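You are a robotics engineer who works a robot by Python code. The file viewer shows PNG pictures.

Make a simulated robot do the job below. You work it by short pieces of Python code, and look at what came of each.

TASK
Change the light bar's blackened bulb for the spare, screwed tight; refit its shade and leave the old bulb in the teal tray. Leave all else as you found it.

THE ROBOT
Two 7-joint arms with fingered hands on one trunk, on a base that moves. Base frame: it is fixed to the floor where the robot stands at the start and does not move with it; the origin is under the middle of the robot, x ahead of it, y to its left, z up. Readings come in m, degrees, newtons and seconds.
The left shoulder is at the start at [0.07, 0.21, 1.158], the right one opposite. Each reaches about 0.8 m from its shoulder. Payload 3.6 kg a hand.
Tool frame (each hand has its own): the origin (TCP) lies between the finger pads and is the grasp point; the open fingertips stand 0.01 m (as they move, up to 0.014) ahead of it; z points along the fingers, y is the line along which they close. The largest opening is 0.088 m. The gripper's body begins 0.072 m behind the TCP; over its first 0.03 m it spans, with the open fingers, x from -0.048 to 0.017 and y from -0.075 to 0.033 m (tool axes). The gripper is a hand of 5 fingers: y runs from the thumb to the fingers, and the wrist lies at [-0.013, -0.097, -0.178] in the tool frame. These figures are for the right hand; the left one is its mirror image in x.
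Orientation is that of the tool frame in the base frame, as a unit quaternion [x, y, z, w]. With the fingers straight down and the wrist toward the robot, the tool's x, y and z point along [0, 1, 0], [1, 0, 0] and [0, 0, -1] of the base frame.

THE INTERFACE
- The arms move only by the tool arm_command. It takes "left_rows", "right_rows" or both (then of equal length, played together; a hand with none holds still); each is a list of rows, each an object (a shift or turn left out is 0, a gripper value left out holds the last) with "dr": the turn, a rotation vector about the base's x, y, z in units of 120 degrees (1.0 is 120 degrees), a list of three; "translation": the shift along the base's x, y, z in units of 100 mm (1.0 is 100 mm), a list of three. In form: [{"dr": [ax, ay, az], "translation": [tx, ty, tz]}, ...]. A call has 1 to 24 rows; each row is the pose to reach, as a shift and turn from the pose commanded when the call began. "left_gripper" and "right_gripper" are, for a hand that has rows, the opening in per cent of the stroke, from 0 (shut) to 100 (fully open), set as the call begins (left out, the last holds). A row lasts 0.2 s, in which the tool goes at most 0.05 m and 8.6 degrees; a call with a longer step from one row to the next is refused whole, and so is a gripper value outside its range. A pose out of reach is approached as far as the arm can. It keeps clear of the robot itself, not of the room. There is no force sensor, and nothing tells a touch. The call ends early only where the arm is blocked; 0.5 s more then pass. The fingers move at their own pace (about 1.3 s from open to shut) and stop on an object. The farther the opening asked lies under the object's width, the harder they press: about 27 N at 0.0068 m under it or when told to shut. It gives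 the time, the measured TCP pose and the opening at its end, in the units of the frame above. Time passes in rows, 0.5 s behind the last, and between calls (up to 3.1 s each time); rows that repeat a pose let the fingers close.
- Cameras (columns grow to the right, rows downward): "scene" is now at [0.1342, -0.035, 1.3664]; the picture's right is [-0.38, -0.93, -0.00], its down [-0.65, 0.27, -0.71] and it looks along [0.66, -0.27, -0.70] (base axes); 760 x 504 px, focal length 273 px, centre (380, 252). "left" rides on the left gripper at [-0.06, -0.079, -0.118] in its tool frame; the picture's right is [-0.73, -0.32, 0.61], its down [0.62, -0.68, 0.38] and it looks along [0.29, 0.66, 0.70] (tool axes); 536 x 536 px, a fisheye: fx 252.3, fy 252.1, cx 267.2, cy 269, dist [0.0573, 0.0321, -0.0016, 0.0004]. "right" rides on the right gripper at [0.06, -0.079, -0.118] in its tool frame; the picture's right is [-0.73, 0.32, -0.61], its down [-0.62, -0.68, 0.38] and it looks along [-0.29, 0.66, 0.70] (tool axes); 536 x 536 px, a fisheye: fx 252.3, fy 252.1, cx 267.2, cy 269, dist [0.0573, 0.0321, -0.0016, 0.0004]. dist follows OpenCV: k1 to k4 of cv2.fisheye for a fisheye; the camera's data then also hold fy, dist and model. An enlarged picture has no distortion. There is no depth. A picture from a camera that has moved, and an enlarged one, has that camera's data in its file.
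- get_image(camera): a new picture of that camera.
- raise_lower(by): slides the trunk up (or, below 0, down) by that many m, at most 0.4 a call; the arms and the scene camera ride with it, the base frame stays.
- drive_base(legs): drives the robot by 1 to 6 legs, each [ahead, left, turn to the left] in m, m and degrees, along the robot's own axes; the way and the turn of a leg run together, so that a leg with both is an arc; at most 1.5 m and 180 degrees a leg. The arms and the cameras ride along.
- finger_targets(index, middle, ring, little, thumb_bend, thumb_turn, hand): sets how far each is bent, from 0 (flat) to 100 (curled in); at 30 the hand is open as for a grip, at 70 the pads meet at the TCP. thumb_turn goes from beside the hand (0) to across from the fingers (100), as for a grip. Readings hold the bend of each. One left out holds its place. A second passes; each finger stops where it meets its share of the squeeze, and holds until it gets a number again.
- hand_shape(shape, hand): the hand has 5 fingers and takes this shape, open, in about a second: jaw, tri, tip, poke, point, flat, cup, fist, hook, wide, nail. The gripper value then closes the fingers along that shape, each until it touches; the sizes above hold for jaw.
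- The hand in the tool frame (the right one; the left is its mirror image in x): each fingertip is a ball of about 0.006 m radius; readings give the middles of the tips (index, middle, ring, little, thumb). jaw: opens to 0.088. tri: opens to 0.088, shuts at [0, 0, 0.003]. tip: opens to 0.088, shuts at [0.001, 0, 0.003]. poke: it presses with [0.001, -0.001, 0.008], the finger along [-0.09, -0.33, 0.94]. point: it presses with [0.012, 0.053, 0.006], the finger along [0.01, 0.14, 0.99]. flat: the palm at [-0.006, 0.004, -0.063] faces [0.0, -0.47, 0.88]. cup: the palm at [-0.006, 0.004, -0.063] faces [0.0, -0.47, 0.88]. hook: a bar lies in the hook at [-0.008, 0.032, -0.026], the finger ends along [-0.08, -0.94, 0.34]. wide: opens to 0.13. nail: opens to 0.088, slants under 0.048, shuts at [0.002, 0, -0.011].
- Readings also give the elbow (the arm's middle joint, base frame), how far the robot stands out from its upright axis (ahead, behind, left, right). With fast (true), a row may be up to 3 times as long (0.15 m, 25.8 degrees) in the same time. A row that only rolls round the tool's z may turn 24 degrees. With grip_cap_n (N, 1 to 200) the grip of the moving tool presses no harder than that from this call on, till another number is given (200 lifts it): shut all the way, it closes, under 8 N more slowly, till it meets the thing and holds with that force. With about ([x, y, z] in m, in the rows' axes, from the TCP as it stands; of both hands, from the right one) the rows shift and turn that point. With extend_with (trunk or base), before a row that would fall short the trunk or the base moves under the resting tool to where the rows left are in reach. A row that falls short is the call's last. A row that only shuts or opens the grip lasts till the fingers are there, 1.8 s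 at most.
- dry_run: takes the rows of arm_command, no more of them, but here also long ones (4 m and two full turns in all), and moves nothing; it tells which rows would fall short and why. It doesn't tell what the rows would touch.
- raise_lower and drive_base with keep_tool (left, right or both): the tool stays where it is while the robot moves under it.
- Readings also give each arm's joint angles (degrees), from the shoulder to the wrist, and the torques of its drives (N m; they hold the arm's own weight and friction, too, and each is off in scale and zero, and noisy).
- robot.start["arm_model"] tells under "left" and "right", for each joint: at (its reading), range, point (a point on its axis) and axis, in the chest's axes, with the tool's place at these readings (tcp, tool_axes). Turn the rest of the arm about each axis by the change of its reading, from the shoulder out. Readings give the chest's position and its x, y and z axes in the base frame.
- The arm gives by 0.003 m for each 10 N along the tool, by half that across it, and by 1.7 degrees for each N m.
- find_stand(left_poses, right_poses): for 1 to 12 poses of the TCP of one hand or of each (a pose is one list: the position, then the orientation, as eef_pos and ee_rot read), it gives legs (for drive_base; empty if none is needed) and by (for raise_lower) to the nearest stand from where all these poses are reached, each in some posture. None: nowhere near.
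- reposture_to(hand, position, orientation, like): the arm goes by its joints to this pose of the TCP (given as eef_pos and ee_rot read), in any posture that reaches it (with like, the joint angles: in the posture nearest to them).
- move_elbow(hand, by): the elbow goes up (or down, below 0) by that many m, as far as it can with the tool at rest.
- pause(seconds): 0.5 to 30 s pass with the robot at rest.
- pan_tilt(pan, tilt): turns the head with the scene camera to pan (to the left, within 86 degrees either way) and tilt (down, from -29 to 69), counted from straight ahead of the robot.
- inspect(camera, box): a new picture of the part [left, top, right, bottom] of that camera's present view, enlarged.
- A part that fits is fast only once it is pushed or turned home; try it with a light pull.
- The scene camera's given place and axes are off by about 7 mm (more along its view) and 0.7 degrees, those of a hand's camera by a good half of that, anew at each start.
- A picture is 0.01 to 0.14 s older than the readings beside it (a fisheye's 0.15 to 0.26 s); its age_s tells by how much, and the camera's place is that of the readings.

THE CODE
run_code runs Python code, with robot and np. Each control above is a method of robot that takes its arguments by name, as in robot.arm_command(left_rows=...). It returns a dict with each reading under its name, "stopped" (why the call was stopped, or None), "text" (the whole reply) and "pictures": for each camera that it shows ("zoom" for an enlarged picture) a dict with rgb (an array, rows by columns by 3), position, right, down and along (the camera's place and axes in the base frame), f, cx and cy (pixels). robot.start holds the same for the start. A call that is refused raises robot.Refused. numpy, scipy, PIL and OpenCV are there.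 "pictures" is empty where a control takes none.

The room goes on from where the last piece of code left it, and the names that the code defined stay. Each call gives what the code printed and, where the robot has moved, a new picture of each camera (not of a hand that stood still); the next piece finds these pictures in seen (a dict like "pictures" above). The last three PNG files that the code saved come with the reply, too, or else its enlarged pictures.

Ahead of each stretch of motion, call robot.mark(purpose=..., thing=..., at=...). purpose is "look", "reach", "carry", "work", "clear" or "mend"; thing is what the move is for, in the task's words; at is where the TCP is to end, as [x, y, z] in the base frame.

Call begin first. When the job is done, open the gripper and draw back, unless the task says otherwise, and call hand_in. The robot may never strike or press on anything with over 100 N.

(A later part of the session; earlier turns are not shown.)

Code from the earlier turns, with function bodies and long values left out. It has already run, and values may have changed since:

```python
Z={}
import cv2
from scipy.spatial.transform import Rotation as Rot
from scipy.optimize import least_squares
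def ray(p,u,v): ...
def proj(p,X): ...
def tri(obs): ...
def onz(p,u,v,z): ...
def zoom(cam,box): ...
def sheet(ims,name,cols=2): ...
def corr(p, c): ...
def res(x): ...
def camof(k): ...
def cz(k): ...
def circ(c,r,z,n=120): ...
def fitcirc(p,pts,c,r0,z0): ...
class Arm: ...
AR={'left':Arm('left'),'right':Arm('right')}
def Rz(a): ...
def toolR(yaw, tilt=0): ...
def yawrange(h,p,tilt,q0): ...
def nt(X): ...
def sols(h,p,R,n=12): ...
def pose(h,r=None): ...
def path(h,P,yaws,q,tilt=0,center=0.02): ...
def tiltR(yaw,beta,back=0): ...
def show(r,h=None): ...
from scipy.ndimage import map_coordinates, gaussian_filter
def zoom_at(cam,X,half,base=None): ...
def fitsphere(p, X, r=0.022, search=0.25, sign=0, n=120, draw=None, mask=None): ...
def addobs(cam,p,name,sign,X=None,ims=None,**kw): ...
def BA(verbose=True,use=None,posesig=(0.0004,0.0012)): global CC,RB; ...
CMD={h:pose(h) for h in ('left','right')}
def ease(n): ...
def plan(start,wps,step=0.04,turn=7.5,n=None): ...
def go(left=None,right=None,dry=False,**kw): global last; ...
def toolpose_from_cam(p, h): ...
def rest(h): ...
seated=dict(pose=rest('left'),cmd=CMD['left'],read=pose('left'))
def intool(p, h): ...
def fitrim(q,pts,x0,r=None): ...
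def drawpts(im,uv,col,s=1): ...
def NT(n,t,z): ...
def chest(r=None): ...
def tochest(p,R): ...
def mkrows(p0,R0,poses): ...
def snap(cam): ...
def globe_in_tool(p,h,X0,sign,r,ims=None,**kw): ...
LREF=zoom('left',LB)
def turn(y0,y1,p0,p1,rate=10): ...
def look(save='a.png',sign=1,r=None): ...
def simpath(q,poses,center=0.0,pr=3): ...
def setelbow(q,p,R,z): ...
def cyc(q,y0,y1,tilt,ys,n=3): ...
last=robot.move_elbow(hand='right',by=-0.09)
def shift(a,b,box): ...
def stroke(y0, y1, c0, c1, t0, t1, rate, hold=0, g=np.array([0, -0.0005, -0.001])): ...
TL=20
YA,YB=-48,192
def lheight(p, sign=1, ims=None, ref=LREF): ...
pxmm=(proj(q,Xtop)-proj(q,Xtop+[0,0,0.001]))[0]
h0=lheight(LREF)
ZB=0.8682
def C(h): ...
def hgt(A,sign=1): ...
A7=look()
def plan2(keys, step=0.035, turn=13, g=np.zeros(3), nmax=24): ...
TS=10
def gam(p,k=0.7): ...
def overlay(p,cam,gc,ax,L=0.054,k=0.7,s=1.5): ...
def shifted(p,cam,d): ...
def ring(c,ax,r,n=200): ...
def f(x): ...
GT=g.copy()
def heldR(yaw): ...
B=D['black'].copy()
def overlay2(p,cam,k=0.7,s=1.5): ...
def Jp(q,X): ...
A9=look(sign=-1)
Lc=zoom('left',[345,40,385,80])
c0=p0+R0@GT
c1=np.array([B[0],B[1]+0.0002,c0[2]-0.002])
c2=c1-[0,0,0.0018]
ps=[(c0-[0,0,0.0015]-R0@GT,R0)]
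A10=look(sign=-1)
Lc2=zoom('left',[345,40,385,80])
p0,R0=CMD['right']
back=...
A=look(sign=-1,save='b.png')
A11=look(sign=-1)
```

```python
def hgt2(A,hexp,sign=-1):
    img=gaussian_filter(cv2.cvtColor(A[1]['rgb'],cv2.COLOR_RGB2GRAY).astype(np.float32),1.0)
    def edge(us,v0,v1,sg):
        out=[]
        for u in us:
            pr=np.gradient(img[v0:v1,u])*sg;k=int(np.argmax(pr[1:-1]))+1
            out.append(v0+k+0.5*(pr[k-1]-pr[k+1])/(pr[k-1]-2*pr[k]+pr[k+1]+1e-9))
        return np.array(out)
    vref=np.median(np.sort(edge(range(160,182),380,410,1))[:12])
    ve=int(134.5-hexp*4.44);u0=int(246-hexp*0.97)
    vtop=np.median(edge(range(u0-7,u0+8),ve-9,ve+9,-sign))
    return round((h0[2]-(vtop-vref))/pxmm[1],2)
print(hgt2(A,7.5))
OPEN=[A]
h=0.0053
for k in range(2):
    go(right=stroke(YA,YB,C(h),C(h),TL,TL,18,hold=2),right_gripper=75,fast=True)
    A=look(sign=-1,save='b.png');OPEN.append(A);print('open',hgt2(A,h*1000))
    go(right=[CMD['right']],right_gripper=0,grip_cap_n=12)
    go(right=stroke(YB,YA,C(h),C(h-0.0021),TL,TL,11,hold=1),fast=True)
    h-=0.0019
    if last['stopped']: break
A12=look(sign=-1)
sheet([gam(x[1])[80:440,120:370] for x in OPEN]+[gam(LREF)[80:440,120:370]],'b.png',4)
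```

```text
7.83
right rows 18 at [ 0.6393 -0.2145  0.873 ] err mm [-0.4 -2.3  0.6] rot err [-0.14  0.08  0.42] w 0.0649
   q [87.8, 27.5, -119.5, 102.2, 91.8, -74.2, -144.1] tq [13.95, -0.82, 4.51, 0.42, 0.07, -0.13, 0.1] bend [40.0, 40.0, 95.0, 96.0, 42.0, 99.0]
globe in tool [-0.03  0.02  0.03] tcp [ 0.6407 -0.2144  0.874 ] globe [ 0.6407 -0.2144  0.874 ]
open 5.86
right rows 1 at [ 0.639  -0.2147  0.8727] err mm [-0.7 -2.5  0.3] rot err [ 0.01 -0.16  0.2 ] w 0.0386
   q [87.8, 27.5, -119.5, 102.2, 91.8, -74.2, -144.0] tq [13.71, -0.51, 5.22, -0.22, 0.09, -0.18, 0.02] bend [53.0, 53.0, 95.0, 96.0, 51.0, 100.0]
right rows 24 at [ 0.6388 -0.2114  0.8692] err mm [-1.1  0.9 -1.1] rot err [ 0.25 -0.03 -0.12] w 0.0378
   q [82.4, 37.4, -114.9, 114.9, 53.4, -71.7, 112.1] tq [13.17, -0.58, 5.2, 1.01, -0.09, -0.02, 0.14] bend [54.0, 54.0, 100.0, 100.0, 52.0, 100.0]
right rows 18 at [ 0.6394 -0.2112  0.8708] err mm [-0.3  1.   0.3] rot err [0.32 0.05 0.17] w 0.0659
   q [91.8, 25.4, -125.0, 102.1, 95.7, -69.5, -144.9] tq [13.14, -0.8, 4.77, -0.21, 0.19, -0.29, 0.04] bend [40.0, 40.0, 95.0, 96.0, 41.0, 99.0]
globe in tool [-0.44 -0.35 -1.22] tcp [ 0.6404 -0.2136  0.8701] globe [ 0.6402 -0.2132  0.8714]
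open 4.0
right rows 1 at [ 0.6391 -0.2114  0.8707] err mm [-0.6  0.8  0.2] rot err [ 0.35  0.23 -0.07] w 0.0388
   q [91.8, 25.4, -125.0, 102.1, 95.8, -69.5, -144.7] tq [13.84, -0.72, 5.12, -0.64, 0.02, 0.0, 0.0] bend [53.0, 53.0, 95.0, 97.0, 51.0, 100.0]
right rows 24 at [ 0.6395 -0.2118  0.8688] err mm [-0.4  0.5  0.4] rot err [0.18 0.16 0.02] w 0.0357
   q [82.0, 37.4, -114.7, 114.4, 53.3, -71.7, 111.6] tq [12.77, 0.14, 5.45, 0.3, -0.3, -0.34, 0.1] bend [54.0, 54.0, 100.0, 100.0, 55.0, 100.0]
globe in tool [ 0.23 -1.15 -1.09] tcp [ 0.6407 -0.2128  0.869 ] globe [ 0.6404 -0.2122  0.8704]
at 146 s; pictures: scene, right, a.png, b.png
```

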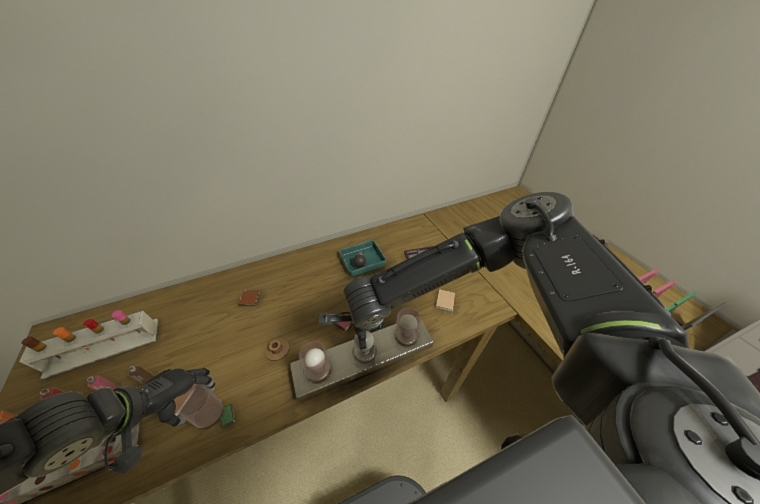

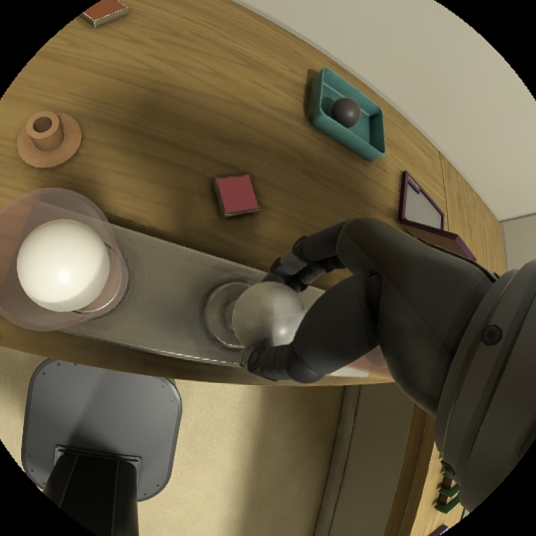

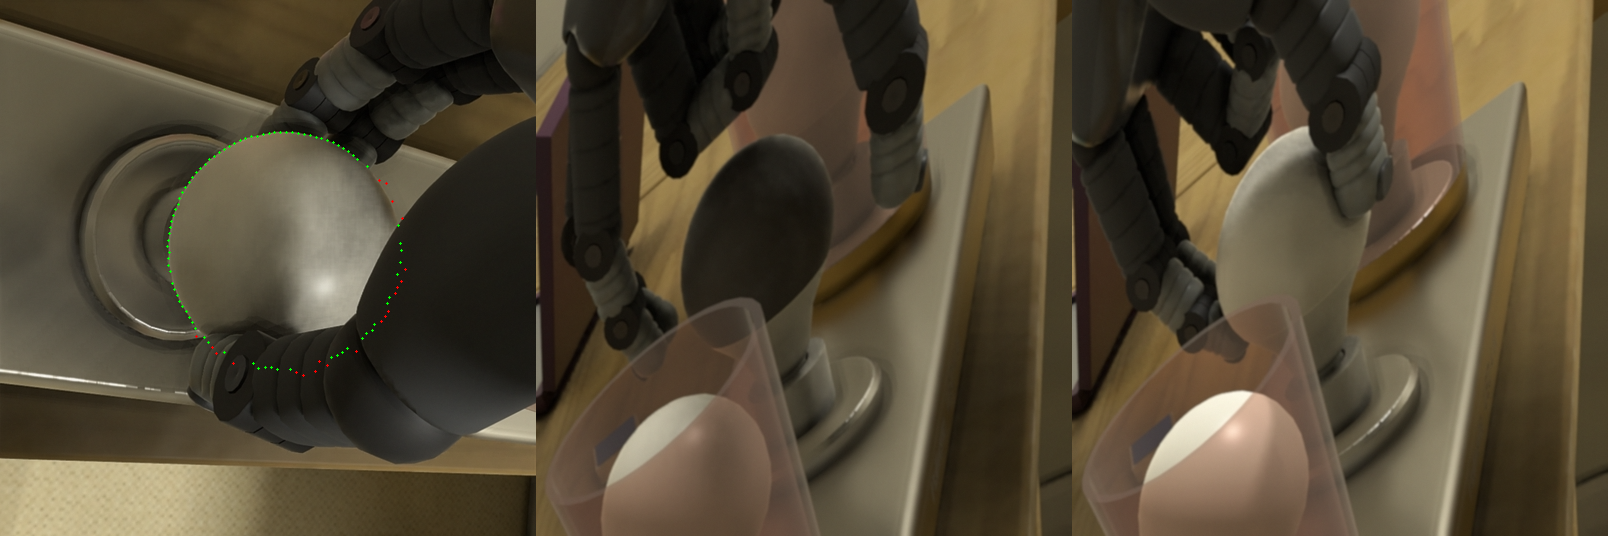

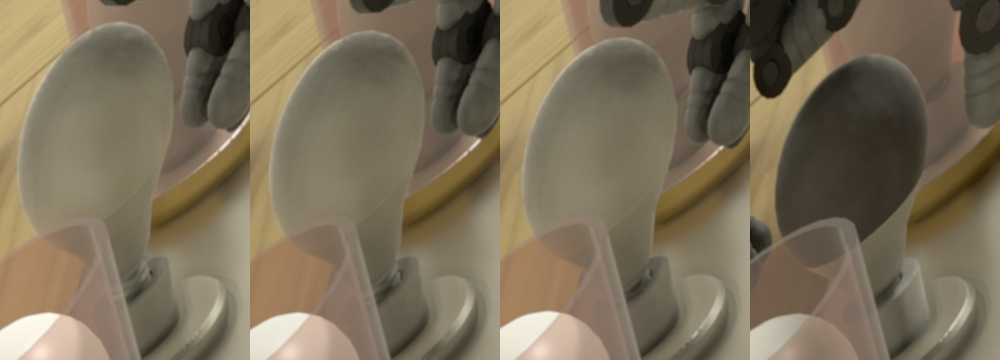

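```python
go(right=stroke(YA,YB,C(0.0014),C(0.0014),TL,TL,18,hold=2),right_gripper=75,fast=True)
A=look(sign=-1,save='b.png');OPEN.append(A);print('open',hgt2(A,2.0))
go(right=[CMD['right']],right_gripper=0,grip_cap_n=12)
print(last['right_fingertips'])
go(right=stroke(YB,YB-165,C(0.0014),C(0.0),TL,TL,10,hold=1),fast=True)
print(last['right_fingertips'])
A13=look(sign=-1);print('turned',hgt2(A13,0.7))
```

```text
right rows 18 at [ 0.6386 -0.2124  0.8686] err mm [-1.1 -0.2  0.1] rot err [0.05 0.1  0.29] w 0.0671
   q [90.4, 25.9, -123.5, 101.9, 94.4, -70.9, -144.5] tq [13.99, -0.09, 4.92, -0.25, 0.19, -0.26, 0.08] bend [40.0, 40.0, 95.0, 96.0, 39.0, 99.0]
globe in tool [-0.05 -1.16 -1.17] tcp [ 0.6401 -0.2128  0.8699] globe [ 0.6408 -0.2126  0.8713]
open 2.1
right rows 1 at [ 0.6386 -0.2126  0.8685] err mm [-1.1 -0.4  0. ] rot err [0.08 0.11 0.13] w 0.0364
   q [90.4, 25.9, -123.5, 101.8, 94.5, -70.9, -144.4] tq [14.11, -0.73, 5.03, -0.21, 0.0, -0.1, 0.07] bend [54.0, 54.0, 97.0, 98.0, 52.0, 100.0]
[[0.0066, 0.0238, 0.0038], [-0.0076, 0.0241, 0.0031], [-0.0209, -0.006, -0.0489], [-0.0304, -0.0061, -0.0543], [-0.0007, -0.0264, 0.0038]]
right rows 20 at [ 0.6391 -0.2121  0.8665] err mm [-0.9  0.  -0.6] rot err [0.37 0.11 0.17] w 0.0348
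   q [87.4, 39.6, -120.8, 110.7, 66.1, -45.1, 29.0] tq [14.52, 1.8, 5.04, -0.55, -0.47, -0.35, 0.16] bend [54.0, 54.0, 100.0, 100.0, 56.0, 100.0]
[[0.0097, 0.0233, 0.003], [-0.0064, 0.0239, 0.0032], [-0.0211, -0.0034, -0.0554], [-0.0309, -0.0036, -0.0596], [-0.0018, -0.0266, 0.0022]]
globe in tool [-0.05 -0.73 -1.24] tcp [ 0.6409 -0.2124  0.8669] globe [ 0.6407 -0.2126  0.8683]
turned 0.7
at 157 s; pictures: scene, right, b.png, a.png
```

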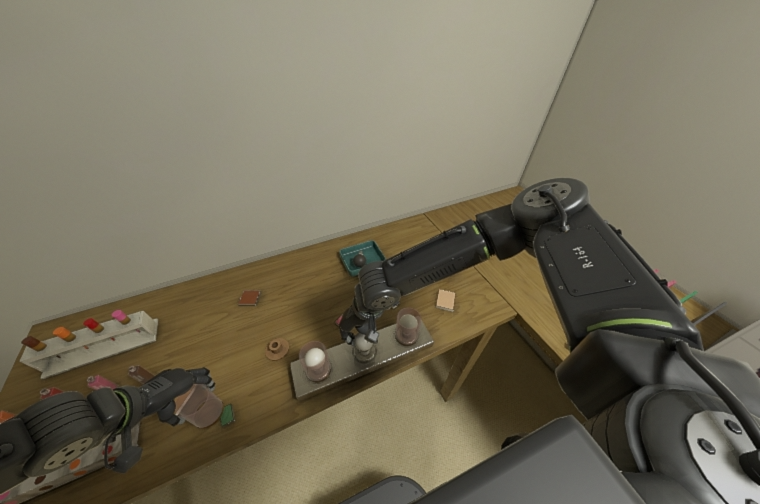

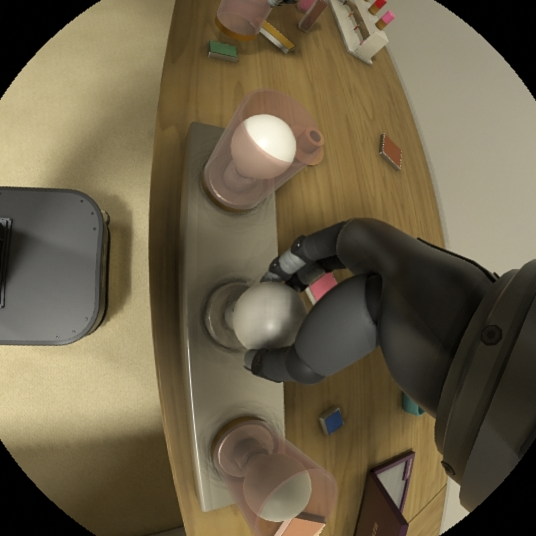

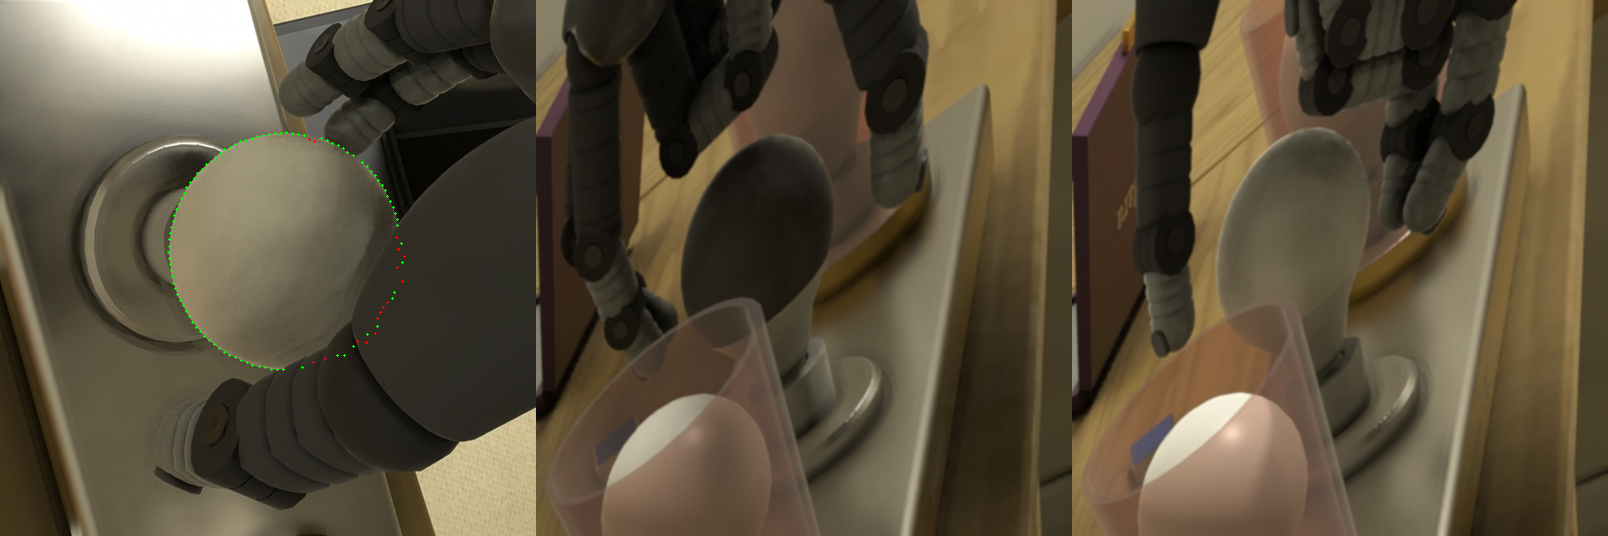

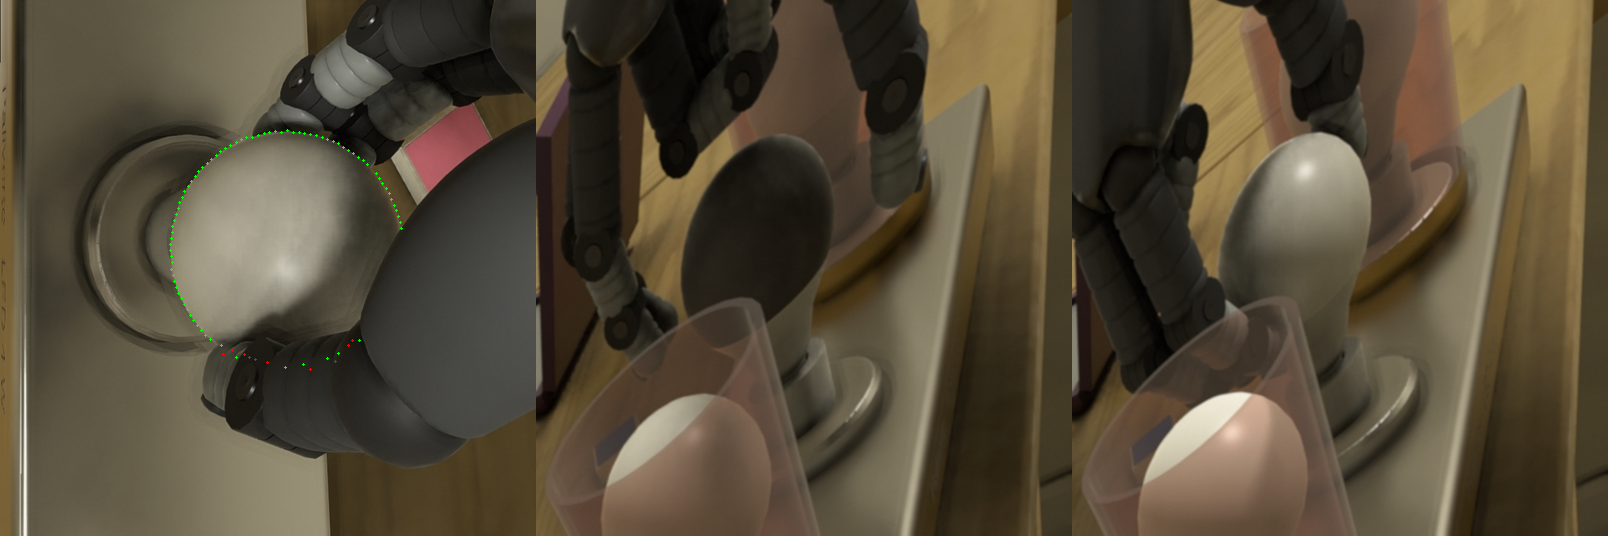

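```python
y=YB-165
go(right=stroke(y,y-35,C(0.0),C(-0.0002),TL,TL,7))
print(last['right_fingertips'])
A14=look(sign=-1);print('turned',hgt2(A14,0.6))
sheet([gam(A13[0]),gam(A14[0])],'b.png')
```

```text
right rows 7 at [ 0.6384 -0.2136  0.8667] err mm [-1.6 -1.4 -0.2] rot err [0.17 0.23 0.48] w 0.0343
   q [83.5, 40.5, -116.1, 114.0, 54.3, -57.8, 69.5] tq [11.88, -0.85, 6.16, 2.01, 0.27, 0.78, 0.44] bend [54.0, 55.0, 100.0, 100.0, 57.0, 100.0]
[[0.0071, 0.0226, 0.0032], [-0.0074, 0.0223, 0.0027], [-0.0211, -0.0034, -0.0554], [-0.0309, -0.0036, -0.0596], [-0.0018, -0.0266, 0.0022]]
globe in tool [ 2.63 -0.94 -2.39] tcp [ 0.6397 -0.2142  0.865 ] globe [ 0.6399 -0.2116  0.8676]
turned 1.13
at 159 s; pictures: scene, right, a.png, b.png
```

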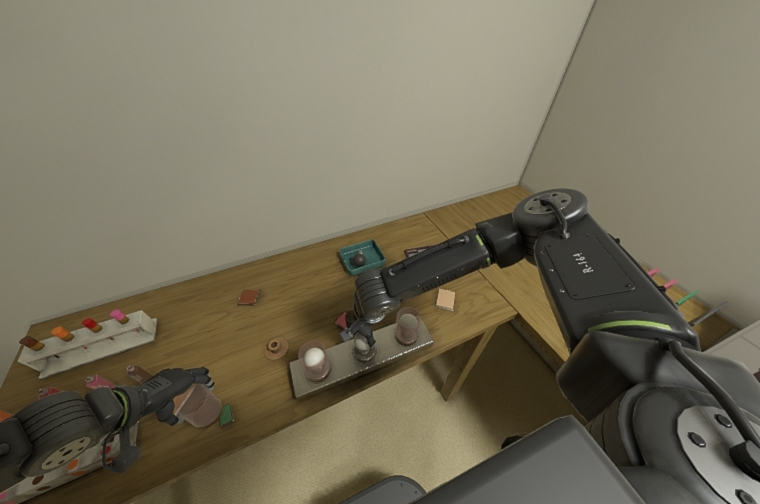

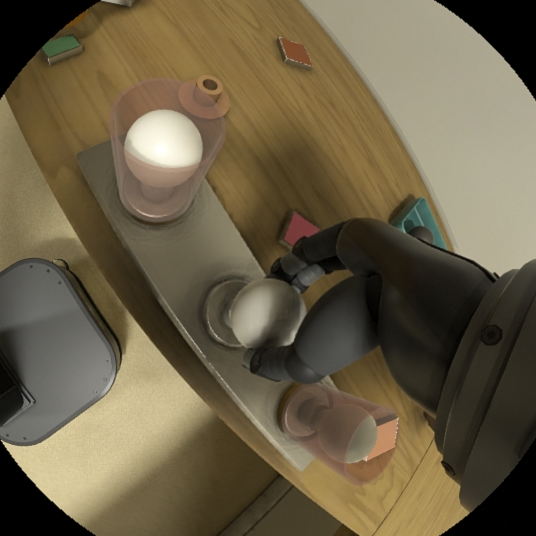

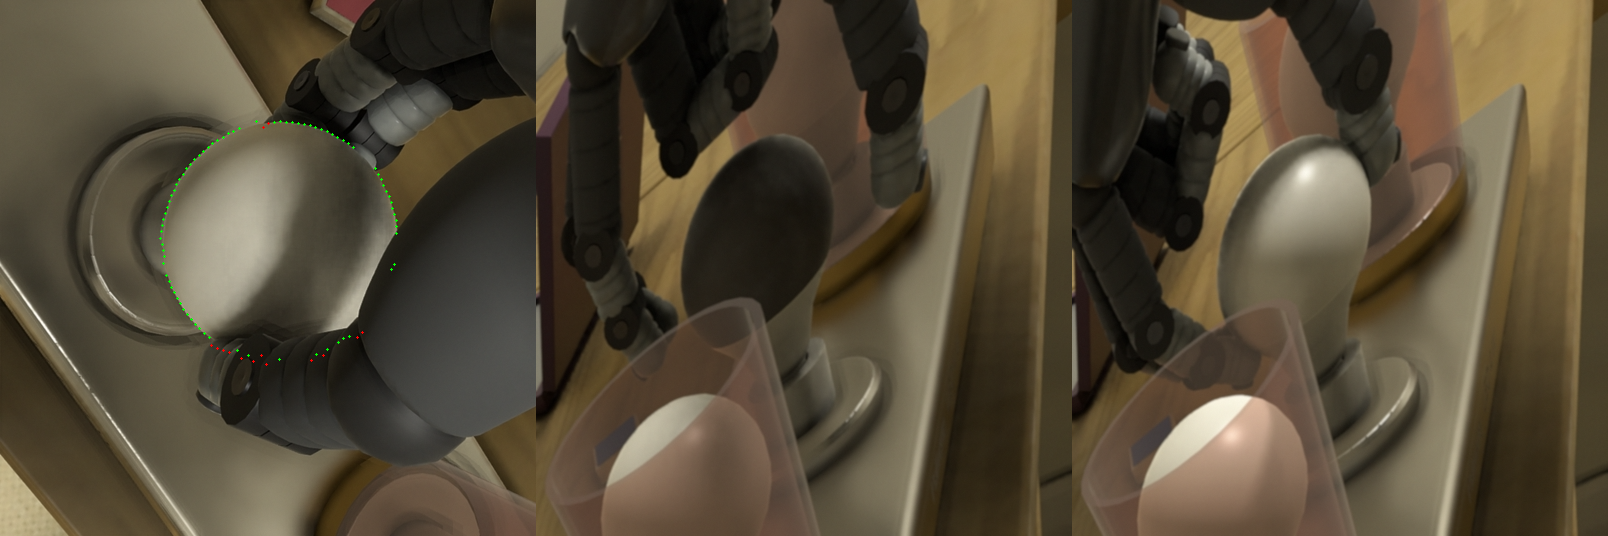

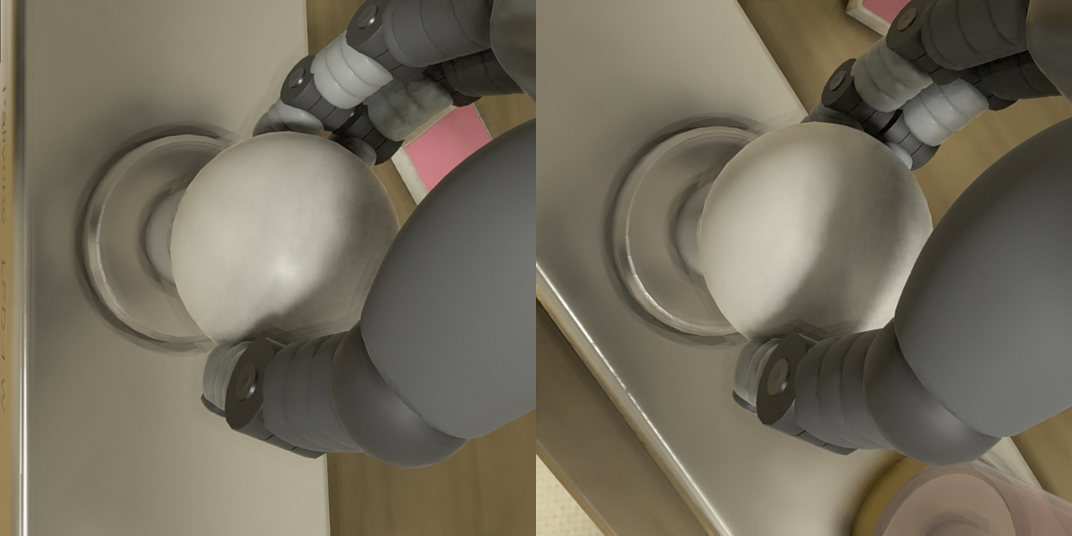

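```python
def wrench(r,base):
    q=np.radians(r['right_joint angles']);_,_,J,_=AR['right'].fk(q)
    dt=np.array(r['right_joint torques'])-base;w=1/np.array([.9,.9,.5,.5,.12,.12,.06])
    A=J.T*w[:,None];pri=np.diag([1/15,1/15,1/15,1/0.1,1/0.1,1/2.])
    x=np.linalg.lstsq(np.vstack([A,pri]),np.r_[dt*w,np.zeros(6)],rcond=None)[0]
    return x,np.sqrt(np.diag(np.linalg.inv(A.T@A+pri.T@pri)))
print(wrench(last,np.array([13,0.6,5.1,0.7,-0.27,-0.05,0.07])))
sheet([cv2.resize(gam(x)[230:430,190:350],None,fx=4,fy=4,interpolation=cv2.INTER_CUBIC) for x in (LREF,A13[1],A14[1])],'a.png',3)
```

```text
(array([-1.8219,  4.5159,  0.3458,  0.0035,  0.0073, -0.2424]), array([0.8163, 0.7834, 1.7603, 0.098 , 0.0971, 0.064 ]))
at 159 s; pictures: a.png
```

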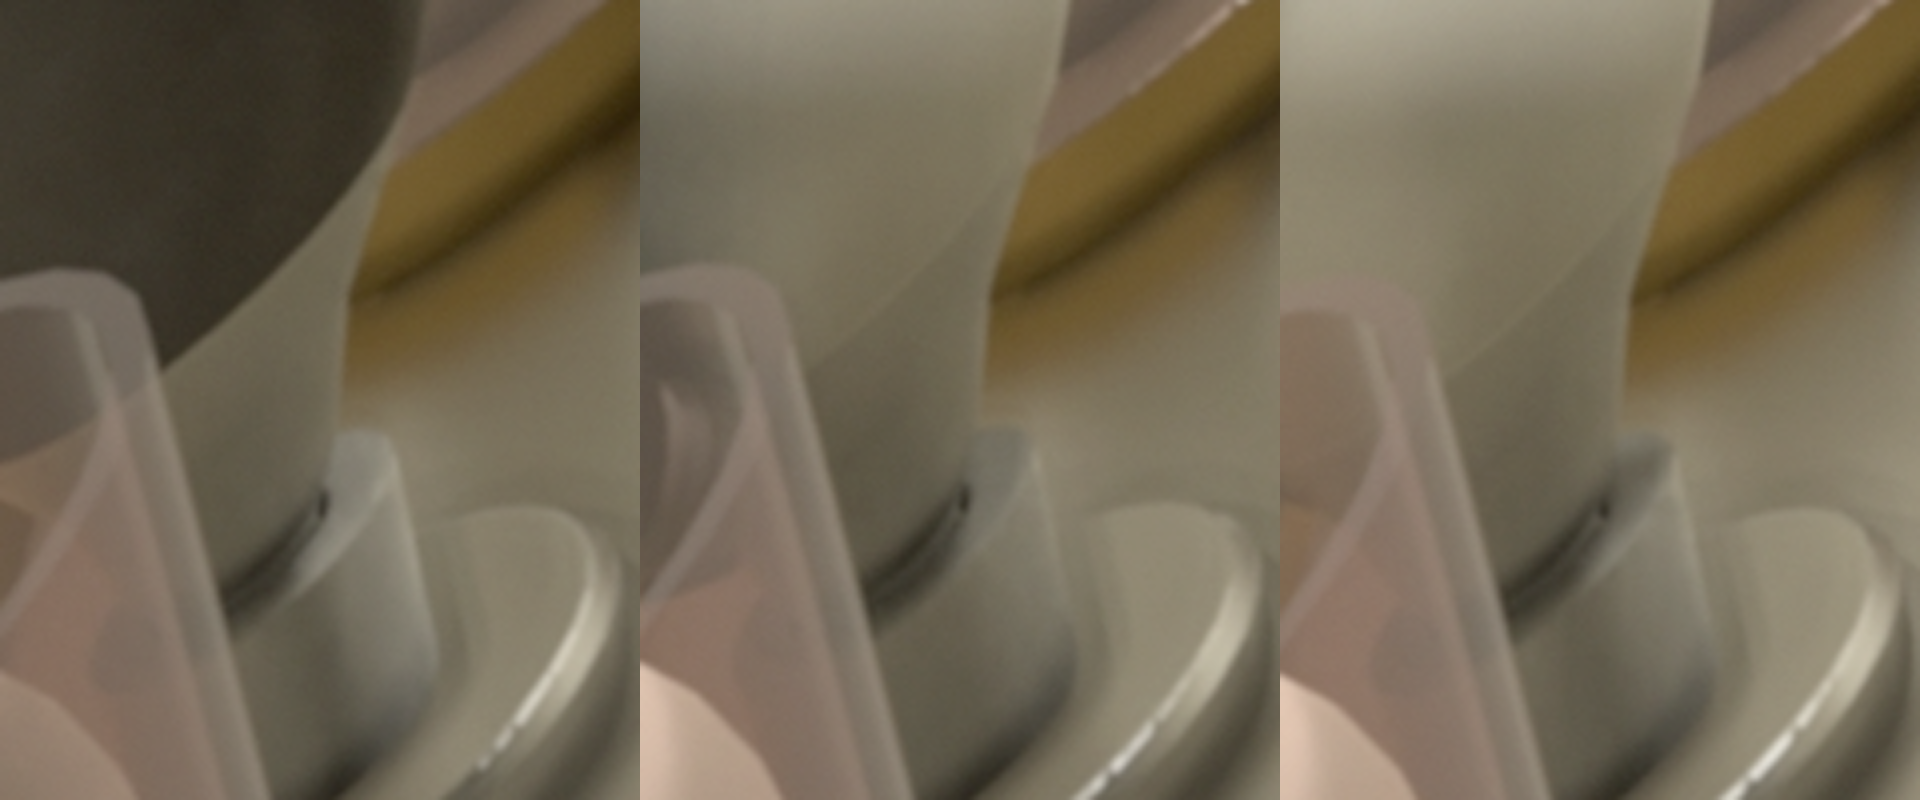

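```python
y=YB-200
go(right=stroke(y,y-20,C(-0.0002),C(-0.0002),TL,TL,6,hold=2),right_gripper=0,grip_cap_n=18)
print(last['right_fingertips'])
print(wrench(last,np.array([12.6,0.1,5.1,0.8,-0.23,-0.05,0.07])))
A15=look(sign=-1)
sheet([cv2.resize(gam(x)[230:430,190:350],None,fx=4,fy=4,interpolation=cv2.INTER_CUBIC) for x in (LREF,A14[1],A15[1])],'b.png',3)
```

```text
right rows 8 at [ 0.6377 -0.2165  0.8646] err mm [-2.3 -4.2 -2.3] rot err [-0.11  0.08  0.43] w 0.0311
   q [80.3, 40.4, -112.4, 115.0, 51.5, -66.8, 89.6] tq [12.47, -3.28, 7.26, 2.39, -0.07, 1.66, 0.61] bend [54.0, 58.0, 100.0, 100.0, 60.0, 100.0]
[[0.0071, 0.0226, 0.0032], [-0.0085, 0.0201, 0.0031], [-0.0211, -0.0034, -0.0554], [-0.0309, -0.0036, -0.0596], [-0.0035, -0.0249, 0.0018]]
(array([ 0.6494,  9.0073, -0.5644, -0.002 , -0.009 , -0.28  ]), array([0.8048, 0.7452, 1.7038, 0.0981, 0.0969, 0.0634]))
globe in tool [ 5.86 -1.65 -2.18] tcp [ 0.6381 -0.2173  0.8664] globe [ 0.6401 -0.2118  0.869 ]
at 161 s; pictures: scene, right, a.png, b.png
```

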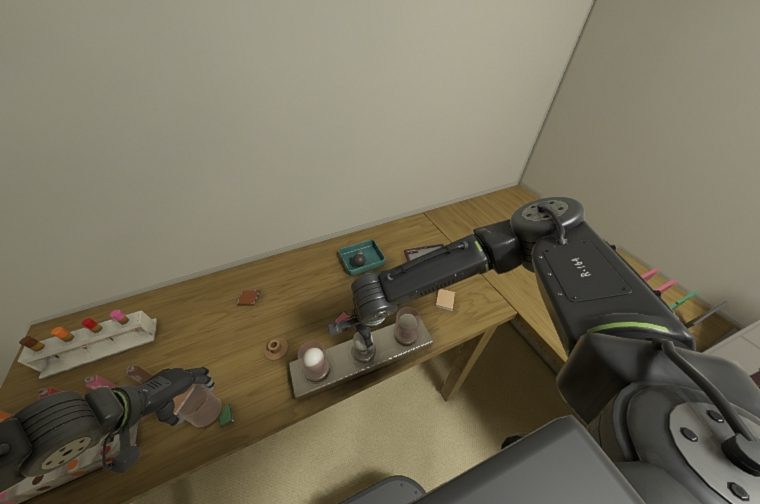

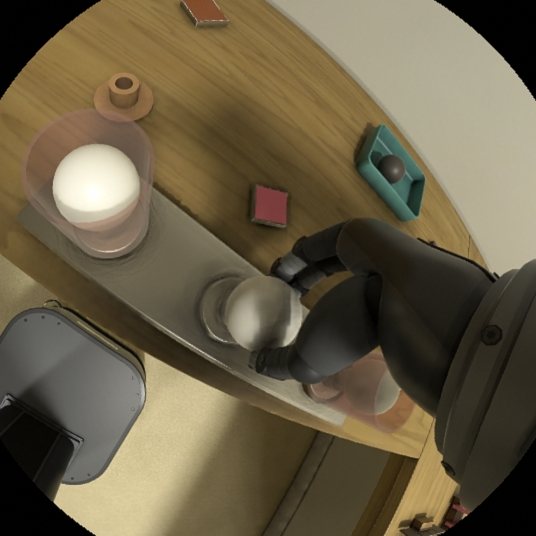

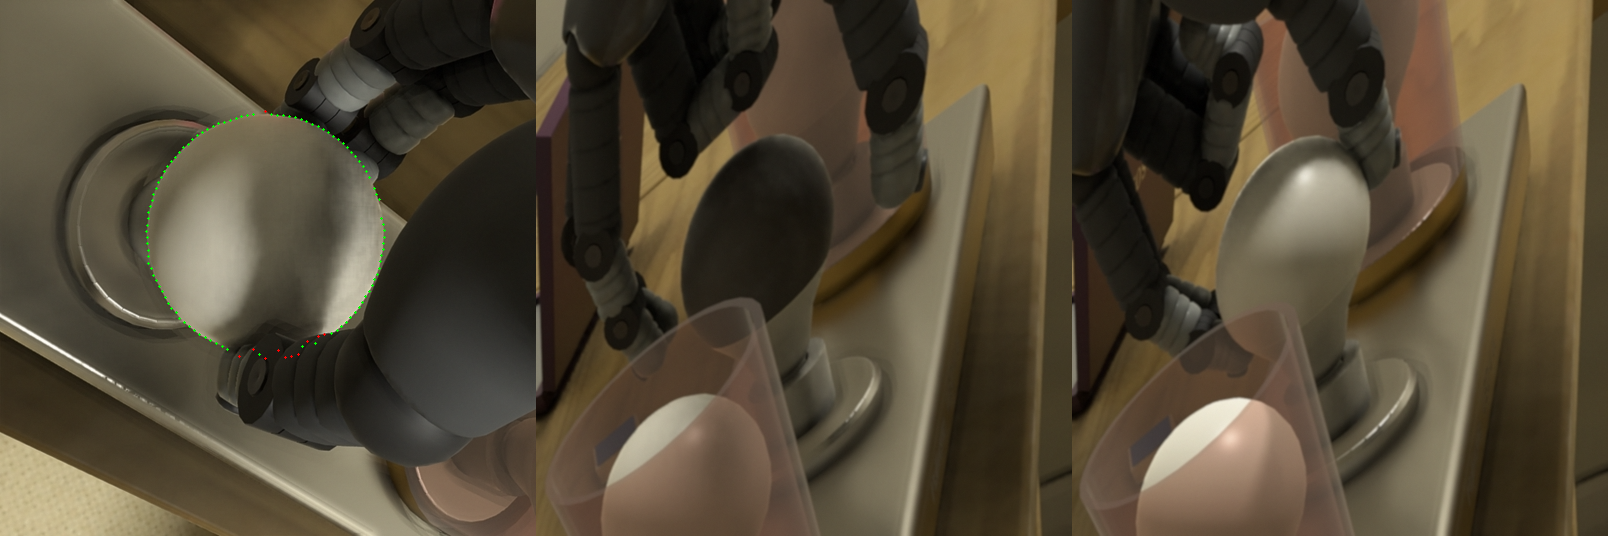

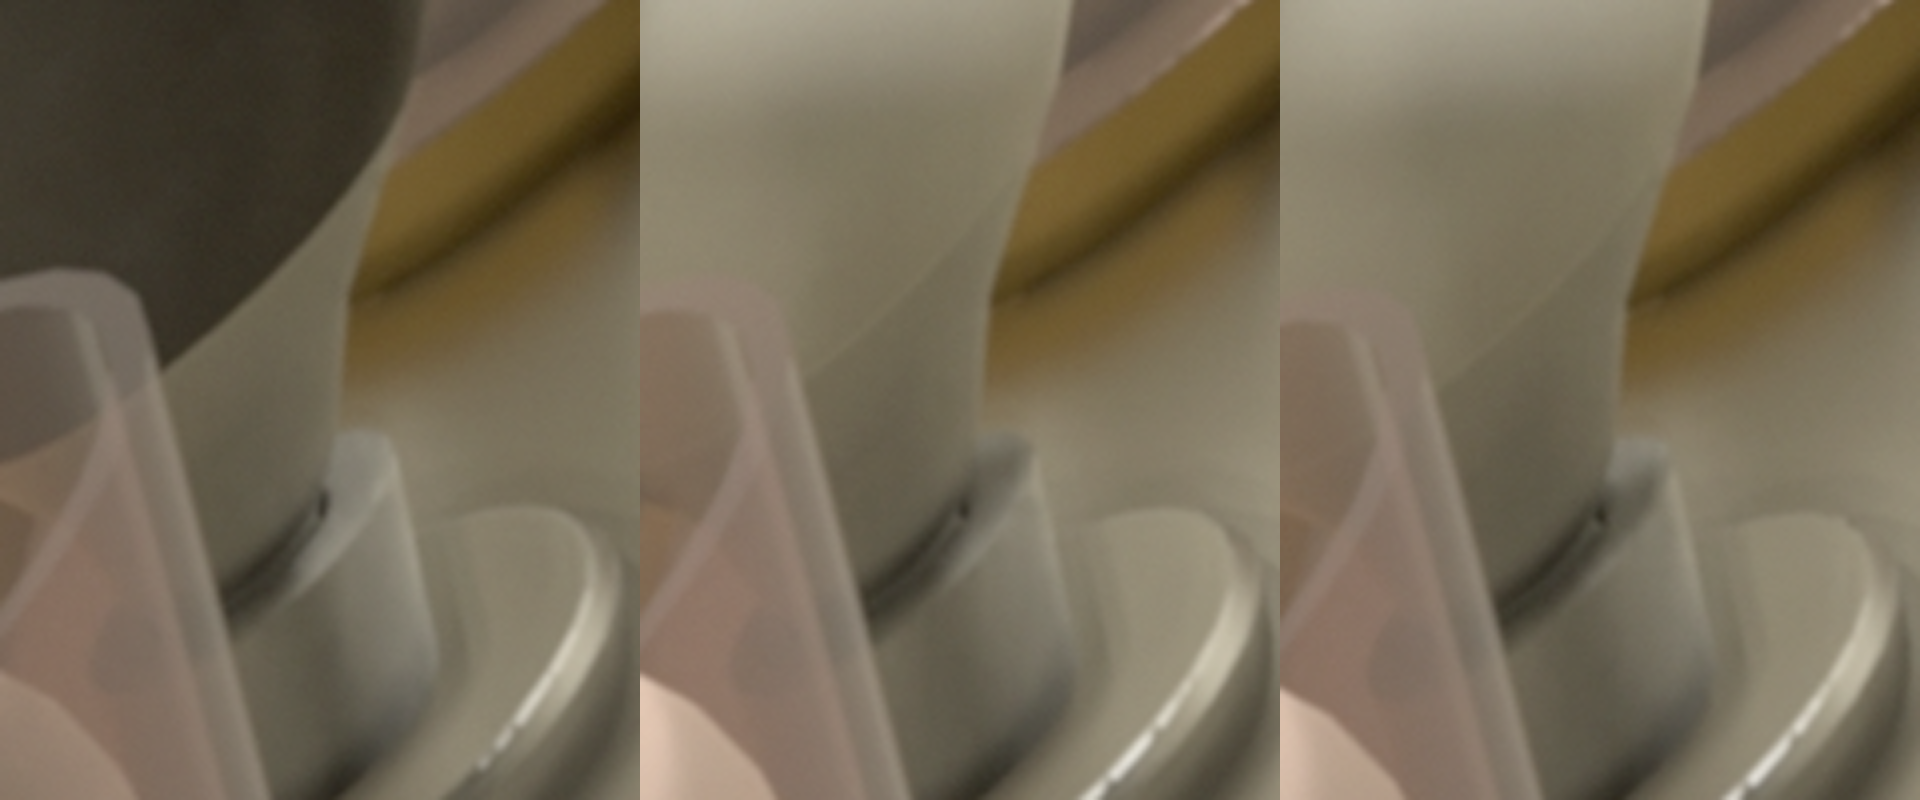

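```python
Z['l_now']=zoom('left',[205,235,375,405]);Z['l_now2']=zoom('left',[225,245,375,395]);Z['l_nowb']=zoom('left',[275,285,365,375])
def big(p,s=1.6,k=1): return cv2.resize(gam(p,k),None,fx=s,fy=s,interpolation=cv2.INTER_CUBIC)
sheet([big(Z['l_park']),big(Z['l_now2'])],'a.png')
sheet([big(Z['l_nowb'],1.6),big(Z['l_seat'],1.6)],'b.png')
print(last['left_eef_pos'],last['left_width'],CMD['left'][0],rest('left')[0])
```

```text
[0.7866, 0.104, 0.8745] 0.0498 [0.7878 0.1032 0.875 ] [0.7862 0.1027 0.8743]
at 161 s; pictures: a.png, b.png
```

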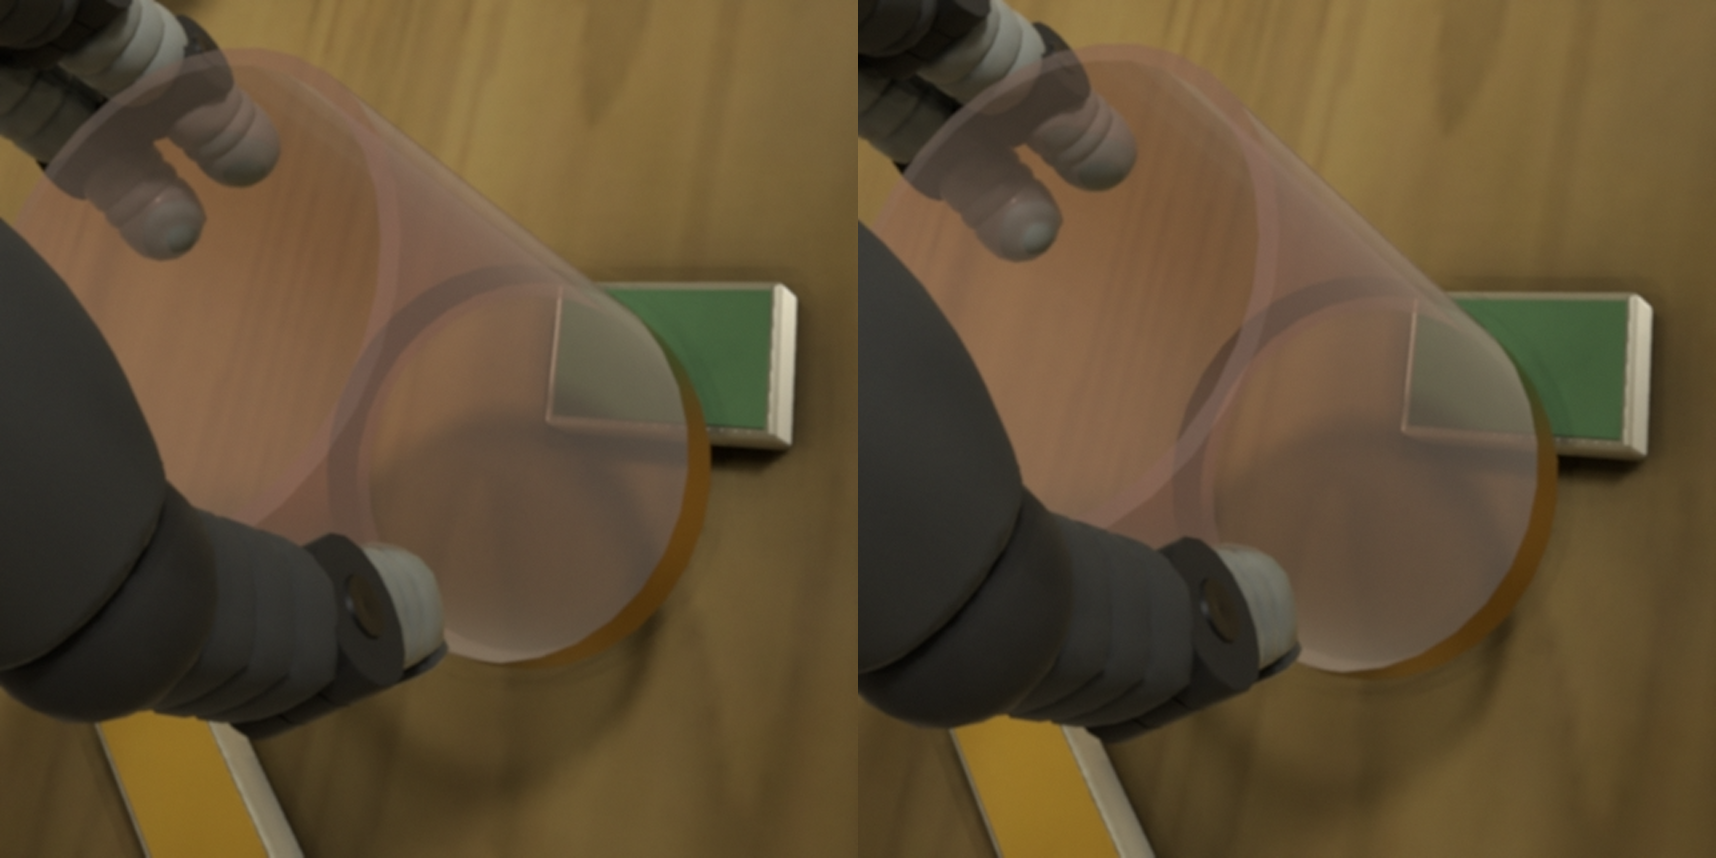

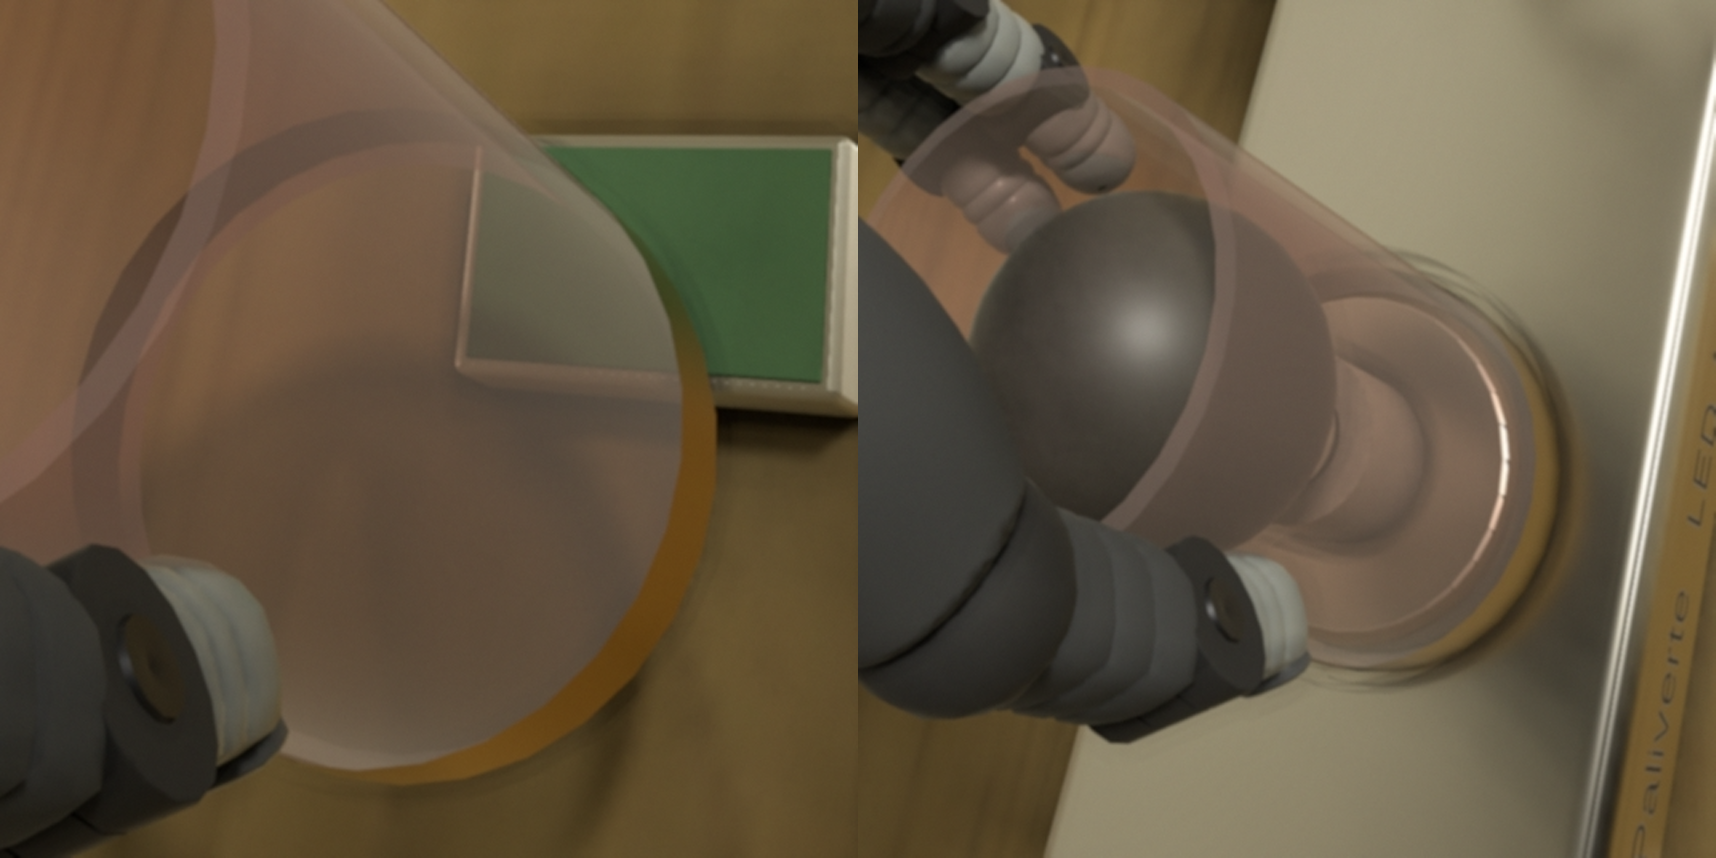

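```python
qs=intool(Z['l_seat'],'left');qn_=intool(Z['l_now2'],'left');qb=intool(Z['l_nowb'],'left')
def P(l): return (np.array(l,float)+0.5)/1.6-0.5
data_seat=[(qs,'top',P([(240,66),(140,100),(40,180),(378,230),(372,310),(325,440),(265,528)])),
 (qs,'bot',P([(700,455),(687,380),(677,555),(632,620),(562,665)])),(qs,'band',P([(677,455),(647,565),(592,635)]))]
data_now=[(qn_,'top',P([(260,44),(187,57),(142,85),(45,172),(418,225),(414,290),(374,400),(312,482),(262,522),(342,66)])),
 (qb,'bot',P([(717,430),(712,380),(690,565),(650,655),(560,738),(480,772),(400,785),(688,305)])),(qb,'band',P([(681,400),(682,455),(645,580),(560,695),(460,752),(360,770)]))]
def rres(data,c,a,r,H,hb):
    out=[]
    for q,k,pts in data:
        cc=c+a*{'top':0,'bot':H,'band':H-hb}[k]
        for u,v in pts:
            o,d=ray(q,u,v);X=o+d*((cc-o)@a)/(d@a);out.append((np.linalg.norm(X-cc)-r)/0.0003)
    return out
aseat=seated['pose'][1].T@np.array([0,0,-1.])
def unpack(x):
    a=np.array([x[6],x[7],1]);return x[:3],x[3:6],a/np.linalg.norm(a),x[8],x[9],x[10]
def f(x):
    c1,c2,a,r,H,hb=unpack(x)
    return rres(data_seat,c1,aseat,r,H,hb)+rres(data_now,c2,a,r,H,hb)+[(r-0.0285)/0.0003,(H-0.085)/0.001]
s=least_squares(f,[0,0.002,-0.02,-0.004,0.002,-0.02,0.05,0,0.0285,0.085,0.006],x_scale=1e-3,loss='soft_l1')
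c1,c2,aS,rS,HS,hb=unpack(s.x);sd=np.sqrt(np.diag(np.linalg.inv(s.jac.T@s.jac)))
print('seat top',c1*1000,'bottom',(c1+aseat*HS)*1000);print('now top',c2*1000,'bottom',(c2+aS*HS)*1000,'tilt',np.degrees(np.arctan(s.x[6:8])),rS,HS,hb);print(sd*1000,np.round(s.fun,1))
print('seated bottom in base',seated['pose'][0]+seated['pose'][1]@(c1+aseat*HS),B)
ims=[]
for q,k in ((qn_,'l_now2'),(qb,'l_nowb')):
    im=big(Z[k])
    for l,col in ((0,(0,255,0)),(HS,(0,255,255))): drawpts(im,proj(q,ring(c2+aS*l,aS,rS,80))+0.19,col,1.6)
    ims.append(im)
sheet(ims,'a.png')
```

```text
seat top [ -0.1299   0.0244 -21.9129] bottom [-0.2967  0.0513 62.6742]
now top [ -4.832    0.0394 -22.9084] bottom [ 0.7354 -1.5377 61.4821] tilt [ 3.7745 -1.0706] 0.028520926608340096 0.08458858753222791 0.008632313530833428
[0.5489 0.7478 0.9294 0.5167 0.7411 0.911  3.8053 3.4542 0.262  0.8791
 0.529 ] [ 1.  -4.6 -0.2  0.3 -1.4 -2.3  0.2  0.5  3.5 -1.9 -1.1  1.6  0.1 -0.4
  2.4  0.1  0.4 -2.4  0.2 -0.5 -0.   0.1  0.1 -0.   0.7  0.2  0.7 -1.9
 -0.  -0.1 -0.3  0.7  1.1 -0.5 -0.  -0.5  0.2  0.   0.4  0.1 -0.4]
seated bottom in base [ 0.6395 -0.2123  0.81  ] [ 0.6398 -0.2122  0.8688]
at 161 s; pictures: a.png
```

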